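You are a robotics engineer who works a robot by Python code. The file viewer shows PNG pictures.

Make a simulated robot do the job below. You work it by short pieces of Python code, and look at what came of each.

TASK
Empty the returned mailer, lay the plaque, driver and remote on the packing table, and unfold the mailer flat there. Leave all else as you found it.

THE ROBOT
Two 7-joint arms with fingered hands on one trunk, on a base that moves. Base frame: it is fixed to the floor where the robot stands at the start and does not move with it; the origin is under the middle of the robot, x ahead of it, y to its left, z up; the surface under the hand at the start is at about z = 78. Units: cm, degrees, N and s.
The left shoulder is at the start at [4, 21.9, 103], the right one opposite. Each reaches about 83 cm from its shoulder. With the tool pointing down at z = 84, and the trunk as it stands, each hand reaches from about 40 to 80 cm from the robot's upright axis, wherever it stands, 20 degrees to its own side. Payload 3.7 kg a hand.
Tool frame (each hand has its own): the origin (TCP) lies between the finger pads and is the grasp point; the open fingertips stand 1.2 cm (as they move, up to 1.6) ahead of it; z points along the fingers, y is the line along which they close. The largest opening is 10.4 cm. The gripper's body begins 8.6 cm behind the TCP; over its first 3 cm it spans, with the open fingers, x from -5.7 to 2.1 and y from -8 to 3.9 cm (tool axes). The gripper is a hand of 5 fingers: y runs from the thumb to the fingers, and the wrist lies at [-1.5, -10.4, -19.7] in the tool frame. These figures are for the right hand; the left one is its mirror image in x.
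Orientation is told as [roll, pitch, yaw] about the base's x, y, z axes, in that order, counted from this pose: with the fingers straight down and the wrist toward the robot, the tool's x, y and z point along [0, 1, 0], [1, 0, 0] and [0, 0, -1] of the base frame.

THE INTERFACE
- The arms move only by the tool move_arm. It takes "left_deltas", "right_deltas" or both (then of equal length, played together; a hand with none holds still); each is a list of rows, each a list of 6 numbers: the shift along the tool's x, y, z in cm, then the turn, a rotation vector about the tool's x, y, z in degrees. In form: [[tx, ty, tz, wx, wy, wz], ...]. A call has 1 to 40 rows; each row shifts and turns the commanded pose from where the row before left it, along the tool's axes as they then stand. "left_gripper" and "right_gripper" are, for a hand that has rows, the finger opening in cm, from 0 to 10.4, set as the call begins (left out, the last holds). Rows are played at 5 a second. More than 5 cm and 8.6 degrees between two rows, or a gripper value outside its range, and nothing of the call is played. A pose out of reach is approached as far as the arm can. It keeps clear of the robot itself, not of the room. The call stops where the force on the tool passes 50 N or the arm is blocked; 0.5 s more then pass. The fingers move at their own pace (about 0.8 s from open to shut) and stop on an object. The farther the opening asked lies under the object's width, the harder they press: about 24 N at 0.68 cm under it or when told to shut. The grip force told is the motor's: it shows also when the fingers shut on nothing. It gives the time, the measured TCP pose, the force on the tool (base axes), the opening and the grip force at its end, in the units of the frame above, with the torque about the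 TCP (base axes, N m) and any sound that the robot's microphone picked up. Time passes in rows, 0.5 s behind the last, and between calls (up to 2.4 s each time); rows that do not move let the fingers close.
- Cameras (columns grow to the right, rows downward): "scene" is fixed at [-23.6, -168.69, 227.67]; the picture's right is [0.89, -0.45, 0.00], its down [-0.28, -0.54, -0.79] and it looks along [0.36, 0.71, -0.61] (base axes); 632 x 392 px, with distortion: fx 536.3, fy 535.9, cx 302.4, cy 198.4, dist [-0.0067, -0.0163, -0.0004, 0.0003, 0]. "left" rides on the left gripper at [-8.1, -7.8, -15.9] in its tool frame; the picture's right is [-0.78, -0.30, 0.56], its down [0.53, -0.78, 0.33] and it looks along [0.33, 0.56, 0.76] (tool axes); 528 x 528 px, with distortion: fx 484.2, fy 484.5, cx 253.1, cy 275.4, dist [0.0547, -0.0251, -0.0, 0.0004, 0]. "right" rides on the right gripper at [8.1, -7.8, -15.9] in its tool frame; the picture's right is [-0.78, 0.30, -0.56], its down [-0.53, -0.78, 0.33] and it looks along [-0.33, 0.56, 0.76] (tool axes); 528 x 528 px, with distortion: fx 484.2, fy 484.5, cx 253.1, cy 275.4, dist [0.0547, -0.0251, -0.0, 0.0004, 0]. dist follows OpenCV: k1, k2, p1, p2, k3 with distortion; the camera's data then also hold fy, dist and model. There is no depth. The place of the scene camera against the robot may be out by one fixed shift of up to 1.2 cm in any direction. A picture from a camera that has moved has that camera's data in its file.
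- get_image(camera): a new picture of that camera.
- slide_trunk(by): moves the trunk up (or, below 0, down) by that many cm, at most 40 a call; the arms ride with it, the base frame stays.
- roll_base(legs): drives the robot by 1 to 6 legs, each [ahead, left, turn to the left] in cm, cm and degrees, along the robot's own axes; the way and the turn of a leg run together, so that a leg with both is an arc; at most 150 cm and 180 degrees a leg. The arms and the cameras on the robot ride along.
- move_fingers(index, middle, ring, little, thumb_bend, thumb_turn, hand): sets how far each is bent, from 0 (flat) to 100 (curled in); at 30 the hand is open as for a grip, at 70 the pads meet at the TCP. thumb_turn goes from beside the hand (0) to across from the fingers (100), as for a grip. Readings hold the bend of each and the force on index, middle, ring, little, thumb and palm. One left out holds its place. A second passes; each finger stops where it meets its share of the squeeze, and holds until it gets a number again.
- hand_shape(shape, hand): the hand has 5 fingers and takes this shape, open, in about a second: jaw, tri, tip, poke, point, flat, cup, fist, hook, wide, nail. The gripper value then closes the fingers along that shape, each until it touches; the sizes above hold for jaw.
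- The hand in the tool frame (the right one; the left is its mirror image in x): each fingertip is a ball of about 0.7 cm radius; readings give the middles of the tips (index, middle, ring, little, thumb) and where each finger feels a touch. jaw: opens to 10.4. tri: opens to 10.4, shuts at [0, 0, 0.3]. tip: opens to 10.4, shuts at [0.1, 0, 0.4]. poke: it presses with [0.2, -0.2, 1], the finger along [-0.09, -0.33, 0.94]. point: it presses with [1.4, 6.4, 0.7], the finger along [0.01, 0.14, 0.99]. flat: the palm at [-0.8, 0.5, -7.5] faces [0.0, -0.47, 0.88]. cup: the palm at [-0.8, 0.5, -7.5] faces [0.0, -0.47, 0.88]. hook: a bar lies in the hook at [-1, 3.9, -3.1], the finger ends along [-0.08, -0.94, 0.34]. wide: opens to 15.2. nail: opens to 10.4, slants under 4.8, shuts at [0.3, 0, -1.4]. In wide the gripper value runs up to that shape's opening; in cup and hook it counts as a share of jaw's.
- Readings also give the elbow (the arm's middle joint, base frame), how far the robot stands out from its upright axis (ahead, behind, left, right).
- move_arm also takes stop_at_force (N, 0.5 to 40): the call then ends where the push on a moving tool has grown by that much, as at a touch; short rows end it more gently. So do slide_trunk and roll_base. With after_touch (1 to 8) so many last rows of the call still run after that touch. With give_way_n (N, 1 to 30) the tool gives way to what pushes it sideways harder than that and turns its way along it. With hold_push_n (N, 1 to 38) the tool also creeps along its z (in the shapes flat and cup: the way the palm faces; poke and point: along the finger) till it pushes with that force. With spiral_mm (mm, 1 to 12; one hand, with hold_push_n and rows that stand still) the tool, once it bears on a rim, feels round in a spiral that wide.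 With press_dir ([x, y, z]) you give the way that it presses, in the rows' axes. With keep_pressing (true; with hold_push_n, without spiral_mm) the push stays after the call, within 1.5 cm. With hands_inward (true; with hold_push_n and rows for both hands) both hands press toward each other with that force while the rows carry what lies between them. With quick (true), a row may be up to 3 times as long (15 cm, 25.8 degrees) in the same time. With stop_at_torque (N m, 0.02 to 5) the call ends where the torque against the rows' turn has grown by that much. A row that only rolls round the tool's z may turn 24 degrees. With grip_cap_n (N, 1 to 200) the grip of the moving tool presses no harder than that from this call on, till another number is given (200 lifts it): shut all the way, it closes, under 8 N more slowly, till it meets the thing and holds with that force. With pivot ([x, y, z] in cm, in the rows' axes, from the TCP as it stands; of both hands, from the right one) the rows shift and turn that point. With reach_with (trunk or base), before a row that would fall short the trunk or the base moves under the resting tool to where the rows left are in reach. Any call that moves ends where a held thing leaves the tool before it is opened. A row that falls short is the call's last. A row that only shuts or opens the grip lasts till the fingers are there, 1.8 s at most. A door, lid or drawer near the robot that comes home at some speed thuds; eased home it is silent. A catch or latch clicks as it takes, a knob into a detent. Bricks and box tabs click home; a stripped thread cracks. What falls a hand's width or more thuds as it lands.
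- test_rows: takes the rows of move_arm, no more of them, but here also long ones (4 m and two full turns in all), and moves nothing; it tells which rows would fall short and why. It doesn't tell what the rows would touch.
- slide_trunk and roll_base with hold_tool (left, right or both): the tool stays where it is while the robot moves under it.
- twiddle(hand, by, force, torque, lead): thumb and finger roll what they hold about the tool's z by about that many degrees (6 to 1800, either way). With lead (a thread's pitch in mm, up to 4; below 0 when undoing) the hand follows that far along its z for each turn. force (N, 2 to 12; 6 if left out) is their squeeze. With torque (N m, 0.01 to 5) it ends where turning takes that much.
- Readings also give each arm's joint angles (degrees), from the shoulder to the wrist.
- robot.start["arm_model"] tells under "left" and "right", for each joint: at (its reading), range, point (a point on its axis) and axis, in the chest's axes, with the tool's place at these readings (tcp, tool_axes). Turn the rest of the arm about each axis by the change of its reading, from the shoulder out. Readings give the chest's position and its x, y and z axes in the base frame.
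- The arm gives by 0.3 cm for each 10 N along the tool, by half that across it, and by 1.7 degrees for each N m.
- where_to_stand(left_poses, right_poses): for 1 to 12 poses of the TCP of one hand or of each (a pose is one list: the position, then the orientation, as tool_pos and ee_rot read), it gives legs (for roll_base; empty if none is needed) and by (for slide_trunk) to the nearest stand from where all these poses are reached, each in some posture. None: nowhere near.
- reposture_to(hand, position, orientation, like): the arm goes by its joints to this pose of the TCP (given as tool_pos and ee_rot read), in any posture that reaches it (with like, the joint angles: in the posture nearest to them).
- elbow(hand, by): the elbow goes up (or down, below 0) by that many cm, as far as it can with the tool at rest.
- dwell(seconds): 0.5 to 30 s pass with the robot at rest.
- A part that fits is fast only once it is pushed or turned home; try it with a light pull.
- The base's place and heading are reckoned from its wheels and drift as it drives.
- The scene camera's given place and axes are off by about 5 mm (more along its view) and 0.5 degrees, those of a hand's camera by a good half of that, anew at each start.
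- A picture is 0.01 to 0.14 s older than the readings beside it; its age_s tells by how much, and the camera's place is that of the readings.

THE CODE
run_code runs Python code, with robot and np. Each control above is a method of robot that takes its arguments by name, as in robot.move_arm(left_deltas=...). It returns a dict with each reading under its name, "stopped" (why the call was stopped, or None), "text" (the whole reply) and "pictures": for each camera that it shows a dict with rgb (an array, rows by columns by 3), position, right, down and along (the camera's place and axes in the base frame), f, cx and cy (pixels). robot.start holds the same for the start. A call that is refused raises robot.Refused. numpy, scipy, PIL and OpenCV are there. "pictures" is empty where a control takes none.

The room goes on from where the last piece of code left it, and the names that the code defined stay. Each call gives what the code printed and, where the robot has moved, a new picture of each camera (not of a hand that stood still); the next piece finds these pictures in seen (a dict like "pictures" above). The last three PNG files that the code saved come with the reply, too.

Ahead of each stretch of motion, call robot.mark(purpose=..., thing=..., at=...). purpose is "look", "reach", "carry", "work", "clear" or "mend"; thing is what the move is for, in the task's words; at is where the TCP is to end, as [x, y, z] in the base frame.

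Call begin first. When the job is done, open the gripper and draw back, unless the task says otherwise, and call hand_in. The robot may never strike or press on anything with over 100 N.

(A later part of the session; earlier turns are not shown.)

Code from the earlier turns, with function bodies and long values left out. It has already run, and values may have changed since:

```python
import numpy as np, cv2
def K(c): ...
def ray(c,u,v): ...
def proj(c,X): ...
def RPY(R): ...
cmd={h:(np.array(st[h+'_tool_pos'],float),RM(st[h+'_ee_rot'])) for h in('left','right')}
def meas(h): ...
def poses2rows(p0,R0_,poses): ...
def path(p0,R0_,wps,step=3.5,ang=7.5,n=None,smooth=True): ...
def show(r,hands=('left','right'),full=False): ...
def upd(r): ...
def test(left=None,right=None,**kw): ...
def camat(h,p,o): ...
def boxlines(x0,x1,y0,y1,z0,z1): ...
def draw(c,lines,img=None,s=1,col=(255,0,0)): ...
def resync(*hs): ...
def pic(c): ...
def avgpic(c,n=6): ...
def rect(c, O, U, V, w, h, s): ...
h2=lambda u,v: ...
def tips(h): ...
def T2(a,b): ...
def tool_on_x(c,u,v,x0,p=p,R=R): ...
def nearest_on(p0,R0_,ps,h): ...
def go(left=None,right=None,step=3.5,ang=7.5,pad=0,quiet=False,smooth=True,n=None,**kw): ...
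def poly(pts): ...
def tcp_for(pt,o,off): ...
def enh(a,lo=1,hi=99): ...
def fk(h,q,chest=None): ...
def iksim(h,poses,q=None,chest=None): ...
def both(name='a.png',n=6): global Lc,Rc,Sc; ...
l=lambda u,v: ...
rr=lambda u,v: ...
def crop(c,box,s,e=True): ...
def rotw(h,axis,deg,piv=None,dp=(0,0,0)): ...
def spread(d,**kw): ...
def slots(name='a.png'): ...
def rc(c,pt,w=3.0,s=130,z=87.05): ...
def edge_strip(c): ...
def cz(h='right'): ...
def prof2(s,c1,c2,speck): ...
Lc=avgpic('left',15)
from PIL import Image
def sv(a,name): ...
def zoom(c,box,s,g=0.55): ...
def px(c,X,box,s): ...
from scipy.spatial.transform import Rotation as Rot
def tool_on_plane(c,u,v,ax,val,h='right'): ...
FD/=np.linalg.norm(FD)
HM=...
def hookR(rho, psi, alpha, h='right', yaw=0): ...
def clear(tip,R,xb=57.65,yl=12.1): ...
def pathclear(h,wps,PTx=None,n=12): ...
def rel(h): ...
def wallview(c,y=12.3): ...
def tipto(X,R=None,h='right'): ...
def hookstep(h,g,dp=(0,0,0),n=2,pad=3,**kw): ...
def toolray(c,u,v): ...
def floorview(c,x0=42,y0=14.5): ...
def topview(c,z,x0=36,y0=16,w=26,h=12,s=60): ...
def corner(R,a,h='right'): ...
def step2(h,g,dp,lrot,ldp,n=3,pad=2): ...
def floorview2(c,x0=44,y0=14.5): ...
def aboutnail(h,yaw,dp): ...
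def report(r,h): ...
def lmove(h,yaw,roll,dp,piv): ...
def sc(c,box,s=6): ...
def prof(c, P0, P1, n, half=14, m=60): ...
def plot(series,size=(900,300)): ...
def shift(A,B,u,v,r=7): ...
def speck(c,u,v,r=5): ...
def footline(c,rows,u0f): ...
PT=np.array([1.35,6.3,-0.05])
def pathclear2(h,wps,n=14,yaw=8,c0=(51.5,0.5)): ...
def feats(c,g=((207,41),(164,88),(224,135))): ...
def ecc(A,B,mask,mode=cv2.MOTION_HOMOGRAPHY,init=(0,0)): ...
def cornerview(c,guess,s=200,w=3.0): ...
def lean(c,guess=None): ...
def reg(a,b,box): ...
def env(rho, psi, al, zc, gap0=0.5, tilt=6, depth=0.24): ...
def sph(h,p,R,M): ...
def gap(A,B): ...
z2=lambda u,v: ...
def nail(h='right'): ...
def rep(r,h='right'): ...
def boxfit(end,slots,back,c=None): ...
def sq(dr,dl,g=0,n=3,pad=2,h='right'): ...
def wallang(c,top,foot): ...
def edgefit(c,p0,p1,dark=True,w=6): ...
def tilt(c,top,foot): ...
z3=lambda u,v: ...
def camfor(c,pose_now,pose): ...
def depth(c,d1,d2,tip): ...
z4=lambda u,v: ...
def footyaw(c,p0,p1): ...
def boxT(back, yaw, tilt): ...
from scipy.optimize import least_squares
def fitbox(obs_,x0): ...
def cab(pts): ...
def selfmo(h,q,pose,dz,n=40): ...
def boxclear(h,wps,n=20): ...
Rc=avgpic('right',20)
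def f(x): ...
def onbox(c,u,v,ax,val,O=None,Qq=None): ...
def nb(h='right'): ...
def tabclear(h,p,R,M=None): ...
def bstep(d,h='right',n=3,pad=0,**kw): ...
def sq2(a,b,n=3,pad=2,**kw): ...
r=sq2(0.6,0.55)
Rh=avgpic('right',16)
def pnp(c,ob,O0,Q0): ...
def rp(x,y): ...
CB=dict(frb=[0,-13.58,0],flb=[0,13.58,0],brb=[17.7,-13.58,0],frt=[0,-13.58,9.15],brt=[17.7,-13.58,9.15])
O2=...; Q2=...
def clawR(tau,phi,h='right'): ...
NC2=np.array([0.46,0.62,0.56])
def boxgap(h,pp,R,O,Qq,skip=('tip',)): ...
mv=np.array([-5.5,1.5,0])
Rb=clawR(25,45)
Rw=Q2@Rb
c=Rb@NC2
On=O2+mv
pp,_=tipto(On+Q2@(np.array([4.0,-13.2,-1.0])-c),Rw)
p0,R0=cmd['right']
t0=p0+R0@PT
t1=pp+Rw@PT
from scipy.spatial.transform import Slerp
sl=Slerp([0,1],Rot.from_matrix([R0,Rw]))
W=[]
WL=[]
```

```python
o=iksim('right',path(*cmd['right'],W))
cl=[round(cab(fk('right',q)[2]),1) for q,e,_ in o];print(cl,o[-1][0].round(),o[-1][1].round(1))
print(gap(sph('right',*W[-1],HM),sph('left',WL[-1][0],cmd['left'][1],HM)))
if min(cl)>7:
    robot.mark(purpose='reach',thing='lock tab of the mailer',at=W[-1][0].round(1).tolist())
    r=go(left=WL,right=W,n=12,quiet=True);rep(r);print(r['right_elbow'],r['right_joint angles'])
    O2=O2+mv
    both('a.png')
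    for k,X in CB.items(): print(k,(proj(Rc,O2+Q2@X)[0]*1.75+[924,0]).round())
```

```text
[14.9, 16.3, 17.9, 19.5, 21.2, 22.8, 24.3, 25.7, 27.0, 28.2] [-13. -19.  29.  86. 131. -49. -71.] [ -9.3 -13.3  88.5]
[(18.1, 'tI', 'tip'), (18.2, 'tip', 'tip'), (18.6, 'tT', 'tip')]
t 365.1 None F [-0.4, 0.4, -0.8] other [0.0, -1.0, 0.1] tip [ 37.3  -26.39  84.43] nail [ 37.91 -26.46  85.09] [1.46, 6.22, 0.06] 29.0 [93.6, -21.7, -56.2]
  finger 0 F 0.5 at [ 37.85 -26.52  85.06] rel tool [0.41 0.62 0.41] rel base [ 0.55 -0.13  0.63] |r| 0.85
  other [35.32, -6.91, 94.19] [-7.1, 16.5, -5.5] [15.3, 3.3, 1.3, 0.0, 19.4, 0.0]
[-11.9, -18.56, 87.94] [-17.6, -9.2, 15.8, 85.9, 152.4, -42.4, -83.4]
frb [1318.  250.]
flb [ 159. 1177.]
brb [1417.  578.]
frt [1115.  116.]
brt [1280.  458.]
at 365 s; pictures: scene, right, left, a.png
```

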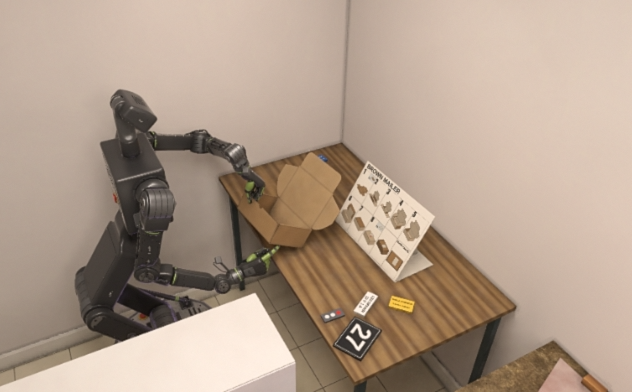

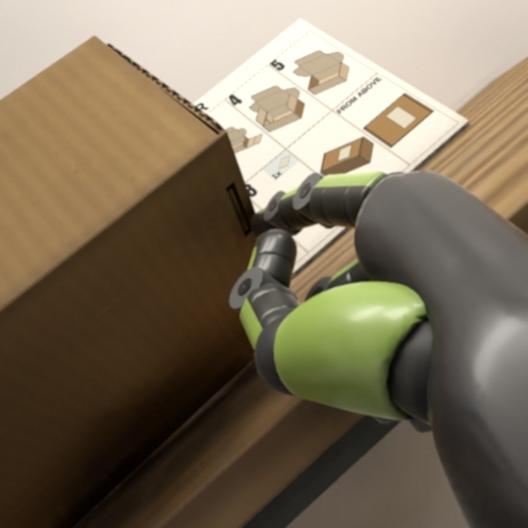

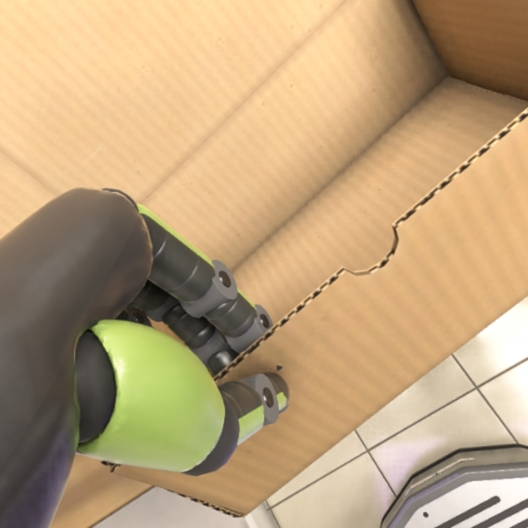

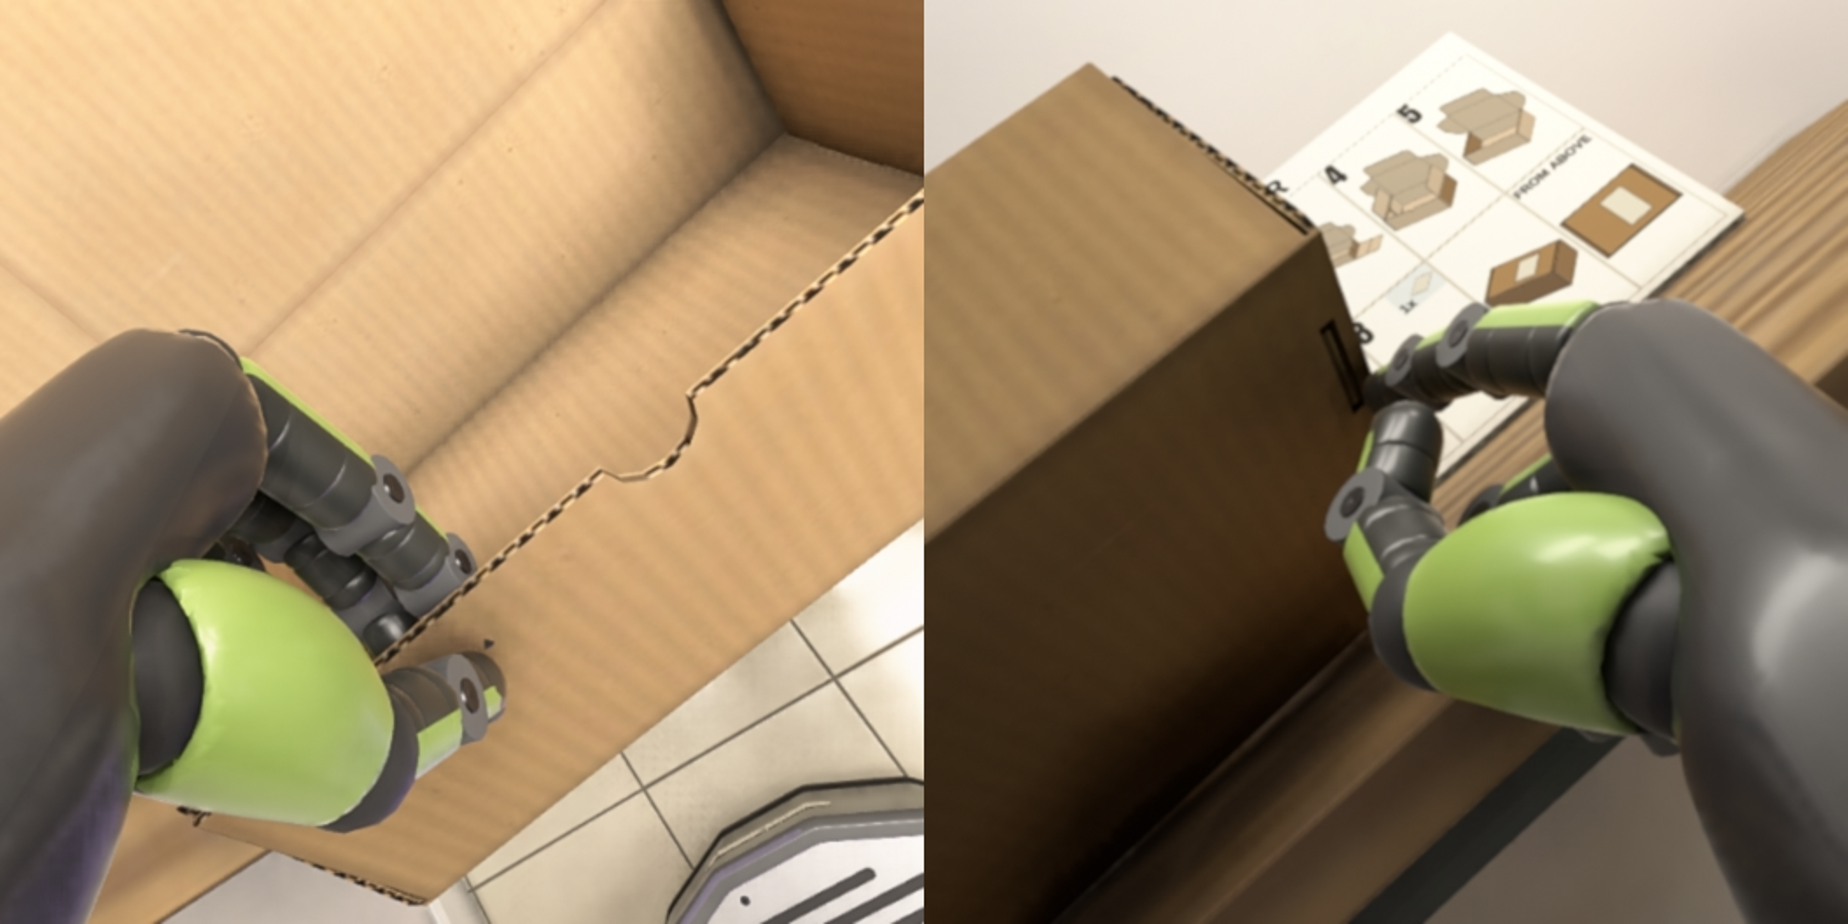

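```python
Rc=avgpic('right',16)
Image.fromarray(zoom(Rc,(205,120,305,260),8,0.42)).save('b.png')
print(proj(Rc,tips('right')[0]),proj(Rc,[37.85,-26.52,85.06]))
```

```text
[[263.87 229.77]] [[255.9  218.78]]
at 365 s; pictures: b.png
```

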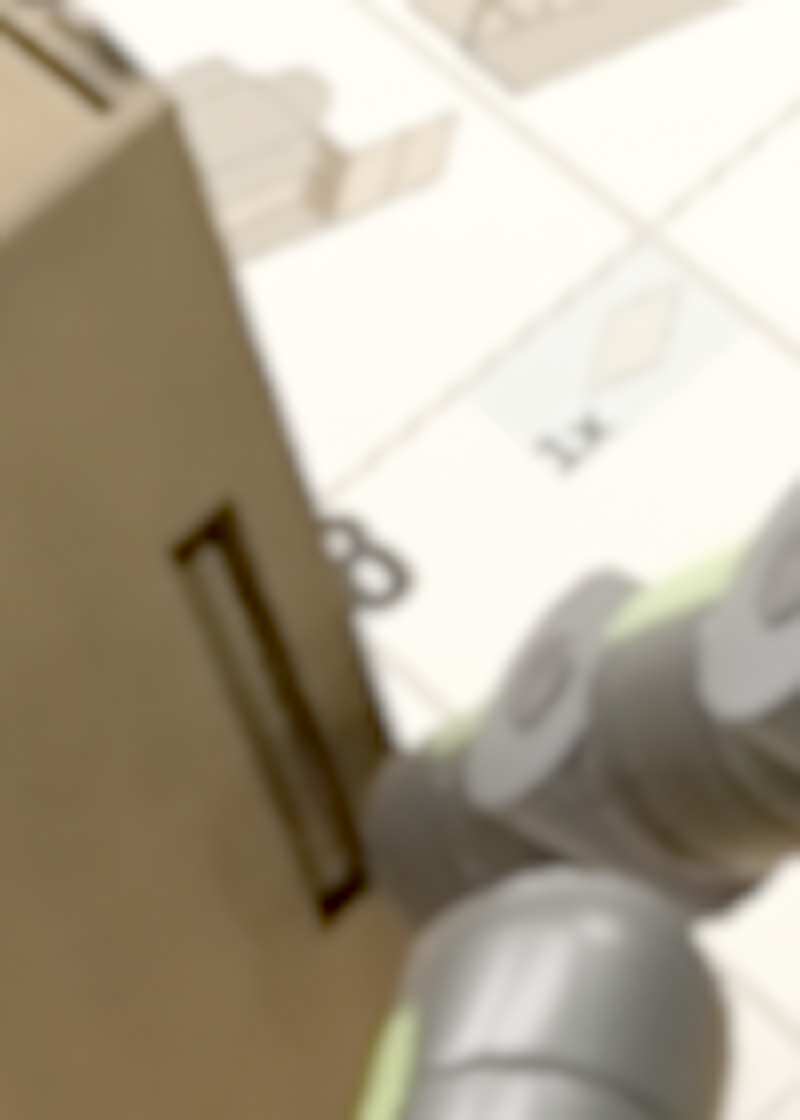

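```python
def zp(x,y,b=(205,120),s=8): return (b[0]+x/s,b[1]+y/s)
def lp(x,y): return (x/1.75,y/1.75)
def fit2(pts,lines,O0,Q0,prior=0.3):
    def f(x):
        R=Rot.from_rotvec(x[3:6]).as_matrix()@Q0;out=[]
        for c,uv,X,w in pts: out+=list(w*(proj(c,x[:3]+R@np.array(X,float))[0]-(np.array(uv)-0.5)))
        for c,uv,A,B,w in lines:
            o,d=ray(c,uv[0]-0.5,uv[1]-0.5);a=x[:3]+R@np.array(A,float);e=R@(np.array(B,float)-A);n=np.cross(d,e);n/=np.linalg.norm(n)
            out.append(w*((a-o)@n)/np.linalg.norm(a+e/2-o)*484)
        return np.array(out+list(prior*x[3:6]*57))
    s=least_squares(f,list(O0)+[0,0,0]);Qn=Rot.from_rotvec(s.x[3:6]).as_matrix()@Q0
    print('O',s.x[:3].round(2),'rpy',Rot.from_matrix(Qn).as_euler('xyz',degrees=True).round(1),'res',s.fun.round(1))
    return s.x[:3],Qn
pts=[(Rc,zp(175,95),[0,-13.58,0],1),(Rc,zp(230,500),[2.48,-12.98,0],1),(Rc,zp(170,553),[2.48,-12.62,0],1),(Rc,zp(323,925),[6.06,-12.62,0],1),(Lc,lp(789,133),[17.2,-12.7,0.22],0.3)]
lines=[(Rc,rp(926,540),[0,-13,0],[0,0,0],1),(Rc,rp(1060,918),[17.7,-13,0],[17.7,5,0],0.5),(Rc,rp(1360,637),[17.7,-13,0],[17.7,5,0],0.5),(Rc,zp(390,750),[0,-13.58,0],[9,-13.58,0],1)]
O2,Q2=fit2(pts,lines,O2,Q2,0.1)
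print([(O2+Q2@X).round(2) for X in ([17.7,-13.58,0],[17.7,13.58,0])])
print('touch',Q2.T@(np.array([37.85,-26.52,85.06])-O2),'by ray',onbox(Rc,252.5,214,2,0))
o,d=ray(Rc,*zp(460,850));tp=tips('right')[0];seen_tip=o+d*((tp-o)@d);print((Q2.T@(seen_tip-tp)).round(2))
print('claw dirs',(Q2.T@meas('right')[1]).round(2))
```

```text
O [ 32.01 -13.7   88.02] rpy [-0.9 34.1  6.6] res [ 1.  -1.2 -1.6  1.1 -0.5 -0.3 -0.6  1.5 -0.3 -2.2  0.1 -0.2 -0.1 -1.8  0.  -0.1 -0.3]
[array([ 48.25, -25.48,  78.26]), array([44.87,  1.46, 77.9 ])]
touch [  5.24 -13.41  -0.23] by ray [  5.09 -13.43   0.  ]
[-0.11 -0.05  0.13]
claw dirs [[-0.71  0.14  0.69]
 [ 0.29 -0.84  0.47]
 [ 0.65  0.53  0.55]]
at 365 s; pictures: none, as the robot has not moved
```

```python
bias=np.array([-0.1,-0.05,0.15]);print(nb())
robot.mark(purpose='work',thing='lock tab of the mailer',at=(cmd['right'][0]+Q2@[-0.9,0.75,0.3]).round(1).tolist())
p0=cmd['right'][0]
r=go(right=[(p0+Q2@[-0.8,0.2,-0.05],None,0.45),(p0+Q2@[-0.9,0.8,0.35],None,0.2)],pad=2,smooth=False,quiet=True)
print(r['stopped'],nb().round(2),(Q2.T@r['right_mean force']).round(1),(Q2.T@r['left_mean force']).round(1),r['right_bend'][0]);rel('right')
both('a.png',10);Image.fromarray(zoom(Rc,(205,120,305,260),8,0.42)).save('b.png')
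```

```text
[  5.17 -13.41  -0.02]
None [  4.46 -12.86   0.37] [ 0.4 -1.1 -1.2] [-0.4  1.   1.1] 28.0
  finger 0 F 3.1 at [ 37.33 -26.03  85.75] rel tool [0.4  0.59 0.34] rel base [ 0.48 -0.15  0.61] |r| 0.79
at 367 s; pictures: scene, right, a.png, b.png
```

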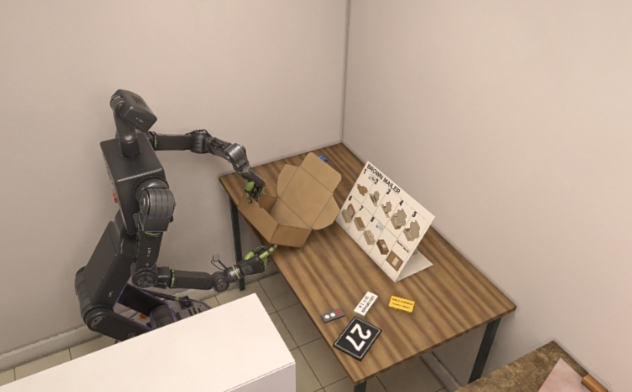

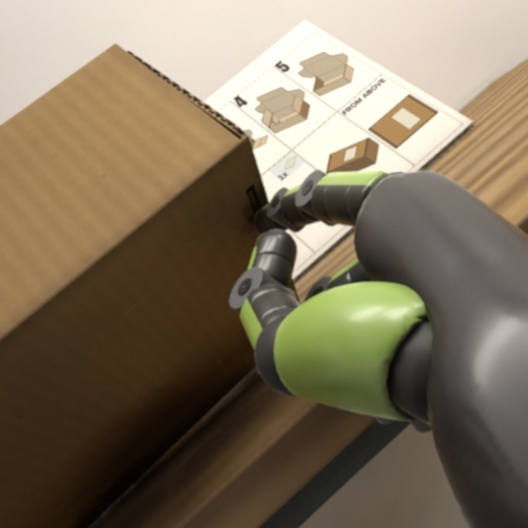

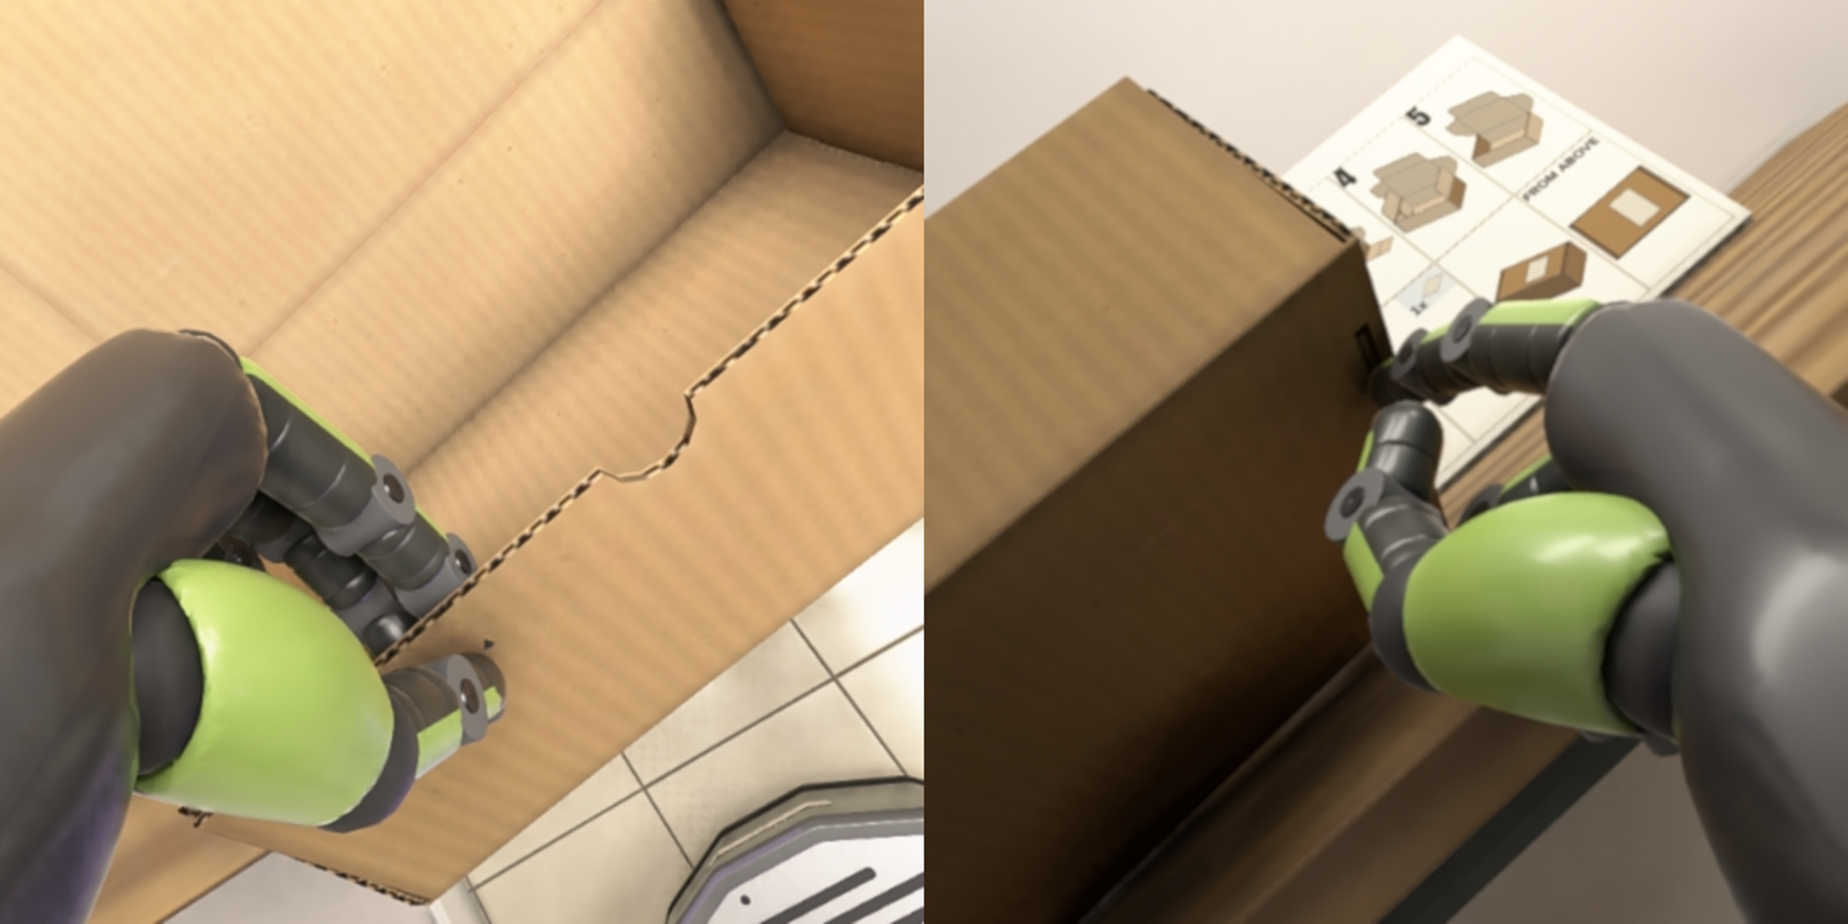

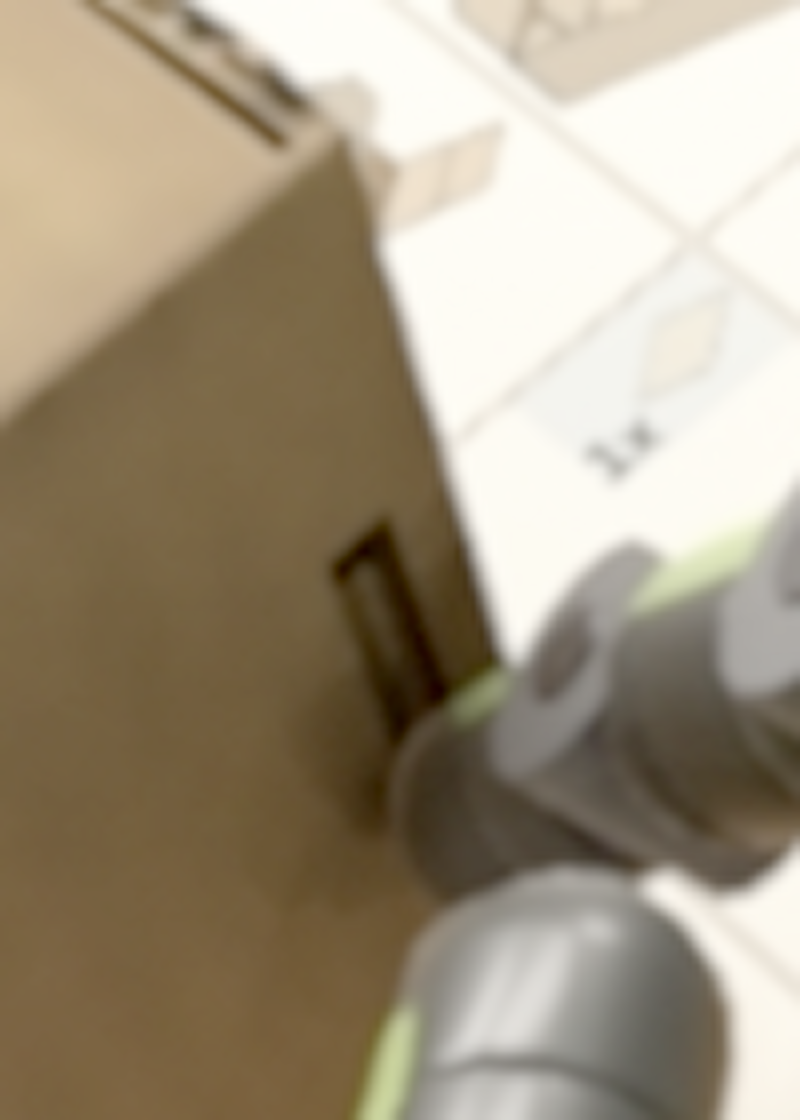

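```python
u=meas('left')[0]-nail('right');u/=np.linalg.norm(u);print(Q2.T@u)
L3=Lc
r=sq2(1.0,0.9,n=3,pad=2)
both('a.png',8)
Image.fromarray(np.hstack([zoom(Rc,(215,150,305,260),6,0.42),zoom(L3,(438,30,528,140),6,0.6),zoom(Lc,(438,30,528,140),6,0.6)])).save('b.png')
```

```text
[-0.22  0.91  0.35]
t 368.3 None nail box [  4.27 -13.23   0.43] F box [ 2.1 -8.9 -3.6] other [-2.   8.5  3.6] [11.8, 0.0, 0.0, 0.0, 0.1, 0.0] 23.0 [15.8, 3.4, 1.3, 0.0, 22.5, 0.1]
  finger 0 F 11.8 at [ 37.27 -26.41  85.88] rel tool [0.37 0.58 0.35] rel base [ 0.49 -0.16  0.57] |r| 0.77
at 368 s; pictures: scene, right, left, a.png, b.png
```

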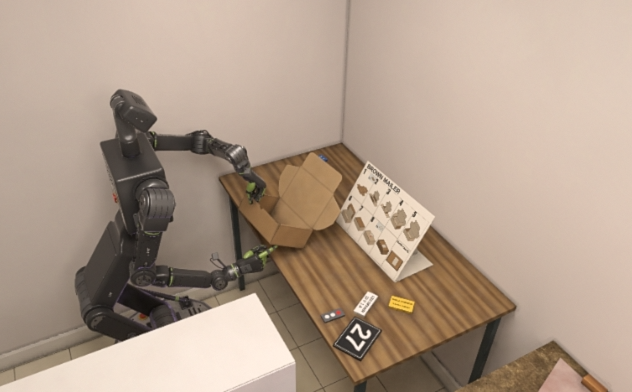

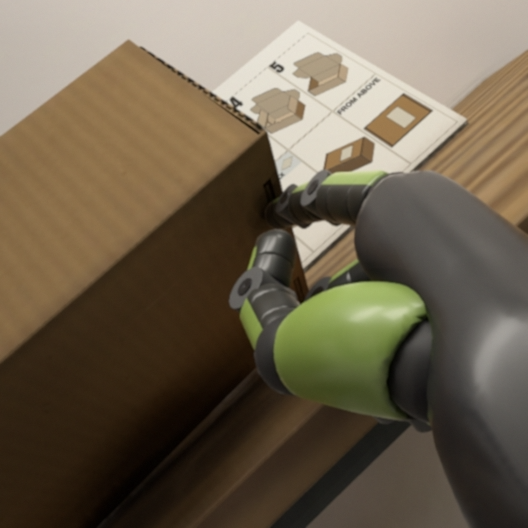

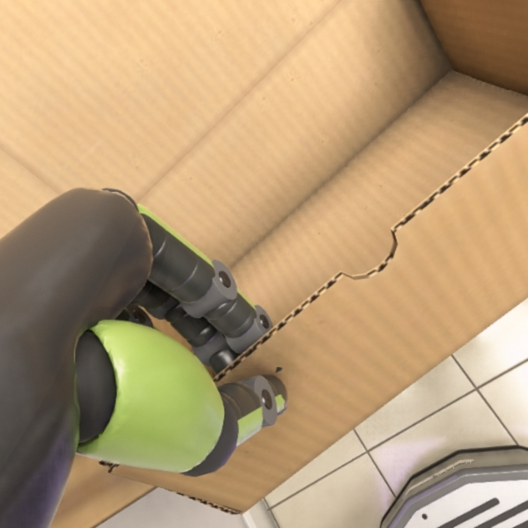

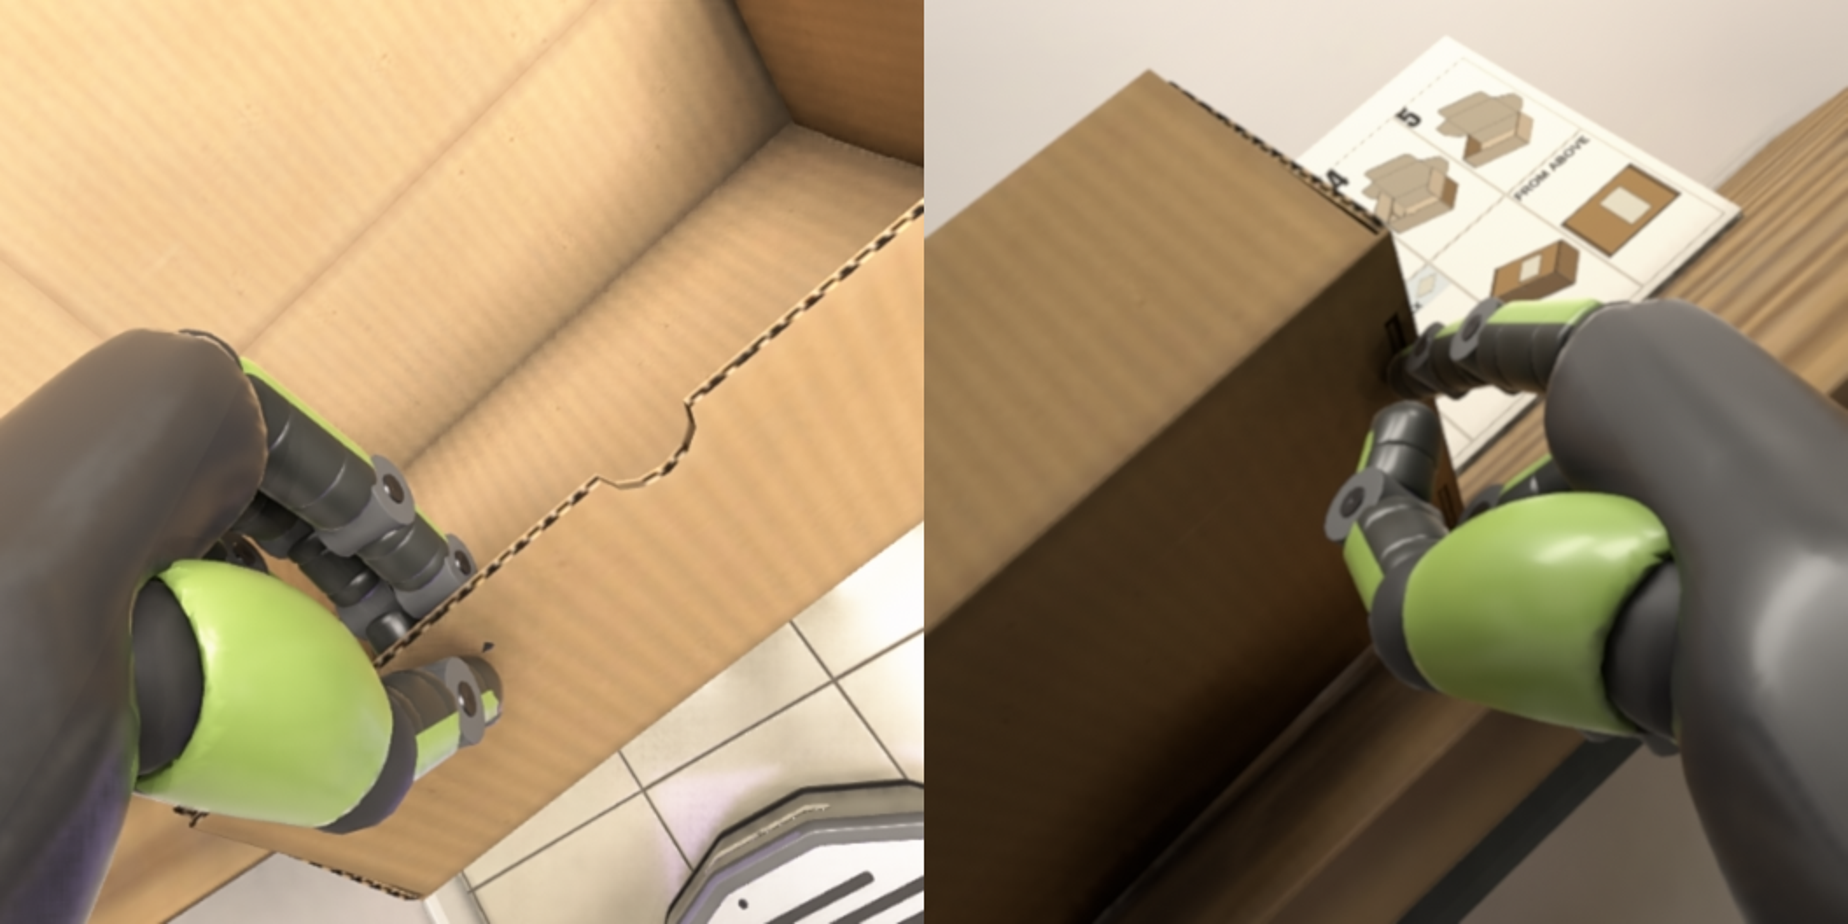

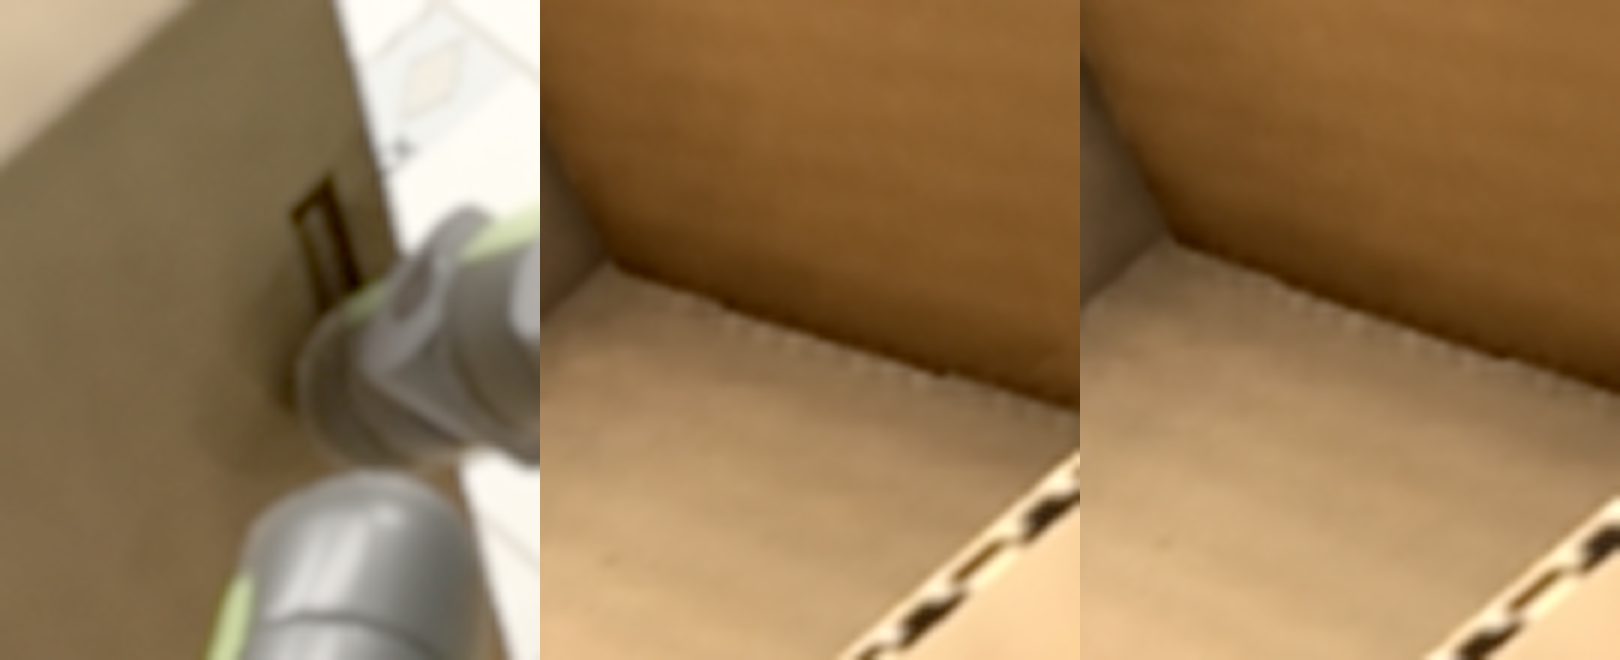

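```python
def sq3(a,b,dtau=0,n=3,pad=2,**kw):
    p0,R0=cmd['right'];X=nail('right')+(p0-meas('right')[0])
    Rr=Rot.from_rotvec(-np.radians(dtau)*Q2[:,0]).as_matrix()
    p1=X+Rr@(p0-X)+u*a;R1_=Rr@R0
    print('clear',tabclear('right',p1-(p0-meas('right')[0]),R1_)[:2])
    r=go(left=[(cmd['left'][0]-u*b,None)],right=[(p1,R1_)],n=n,pad=pad,smooth=False,quiet=True,**kw)
    F=np.array(r.get('right_mean force') or r['right_force']);G=np.array(r.get('left_mean force') or r['left_force'])
    print('t',r['t'],r['stopped'],'nail box',nb().round(2),'F box',(Q2.T@F).round(1),'other',(Q2.T@G).round(1),r['right_finger forces'],r['right_bend'][0],r['left_finger forces']);rel('right')
    known=('t:','left_','right_','trunk travel','robot x','stands out','chest ','left joints','right joints')
    ex=[l for l in r['text'].split('\n') if not l.startswith(known)]
    if ex: print('  TEXT',ex)
    return r
print(tabclear('right',*meas('right'))[:2])
r=sq3(0.9,0.7,dtau=5)
both('a.png',8)
Image.fromarray(np.hstack([zoom(Rc,(225,150,315,260),6,0.42),zoom(L3,(438,30,528,140),6,0.6),zoom(Lc,(438,30,528,140),6,0.6)])).save('b.png')
```

```text
[(2.19, 'rP', [32.7, -25.4, 79.7]), (2.23, 'lP', [32.2, -26.5, 78.0])]
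clear [(2.17, 'lP', [32.3, -26.6, 78.4]), (2.41, 'rP', [32.7, -25.3, 80.1])]
t 369.8 None nail box [  4.11 -13.2    0.34] F box [  4.8 -18.7  -7.5] other [-5.9 19.   7.8] [37.3, 0.0, 0.0, 0.0, 0.0, 0.0] 23.0 [13.4, 4.2, 2.2, 0.3, 25.6, 0.0]
  finger 0 F 37.3 at [ 37.03 -26.51  85.96] rel tool [0.41 0.65 0.25] rel base [ 0.45 -0.22  0.64] |r| 0.81
at 370 s; pictures: scene, right, a.png, b.png
```

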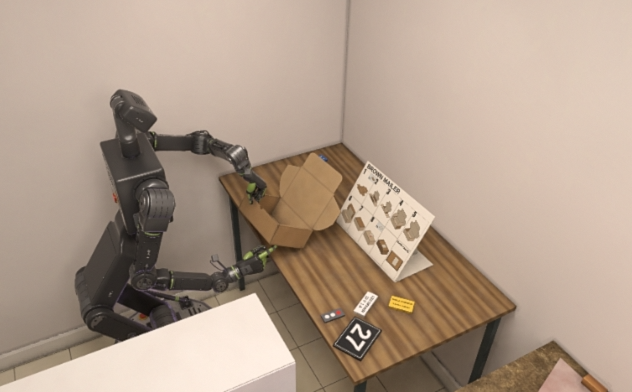

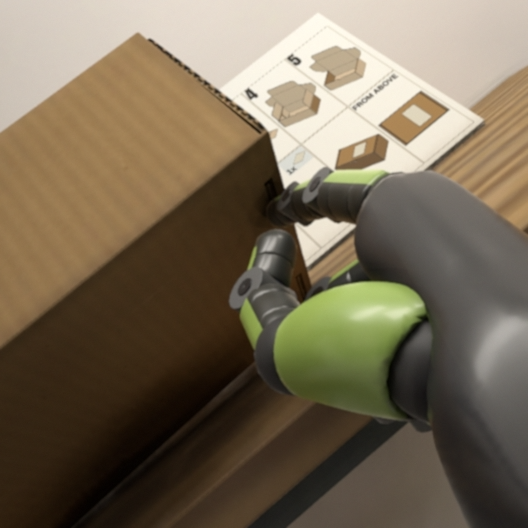

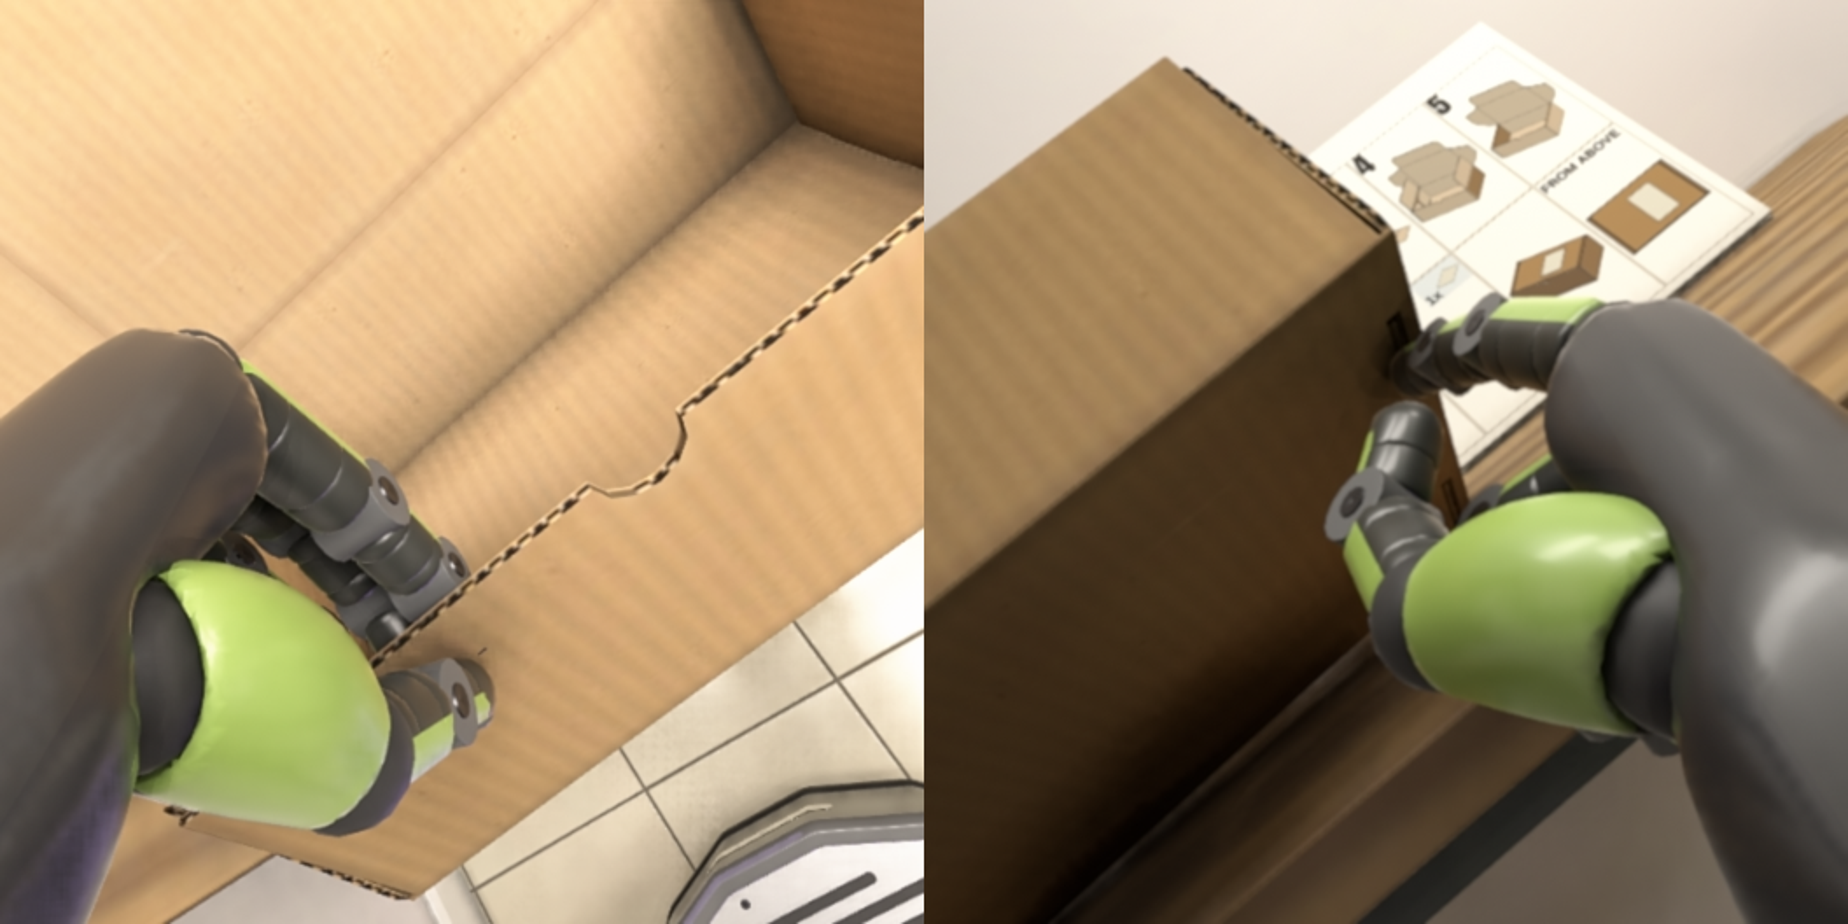

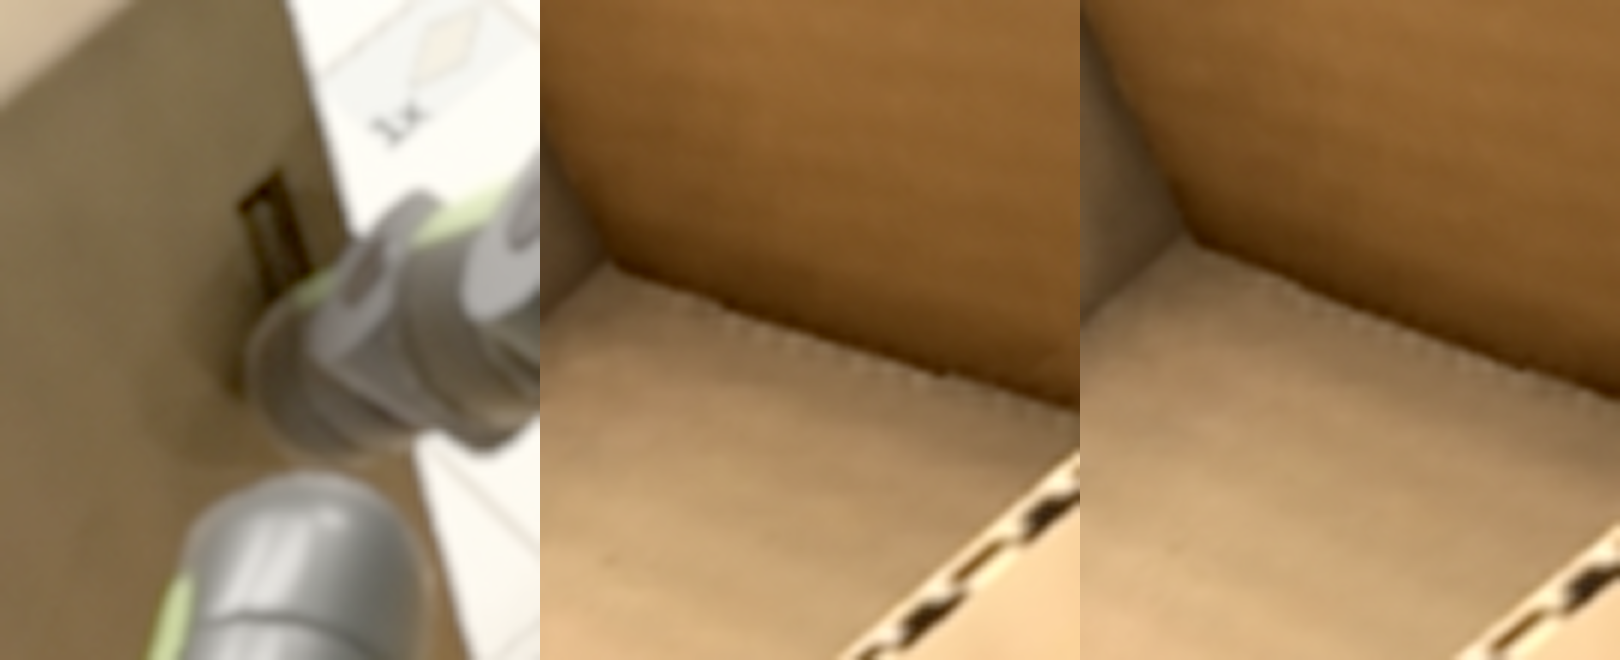

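```python
r=sq3(0.0,0.0,dtau=5)
both('a.png',8)
Image.fromarray(np.hstack([zoom(Rc,(225,150,315,260),6,0.42),zoom(L3,(438,30,528,140),6,0.6),zoom(Lc,(438,30,528,140),6,0.6)])).save('b.png')
```

```text
clear [(2.1, 'lP', [32.3, -28.0, 78.3]), (2.3, 'rP', [32.7, -26.5, 79.9])]
t 370.9 None nail box [  4.25 -12.91   0.05] F box [  5.  -22.1  -8.4] other [-5.4 21.2  9.1] [95.0, 0.0, 0.1, 0.1, 0.0, 0.0] 26.0 [13.9, 4.5, 2.4, 0.6, 26.3, 0.0]
  finger 0 F 95.0 at [ 36.84 -26.24  85.5 ] rel tool [0.31 0.52 0.16] rel base [ 0.34 -0.16  0.5 ] |r| 0.63
at 371 s; pictures: scene, right, a.png, b.png
```

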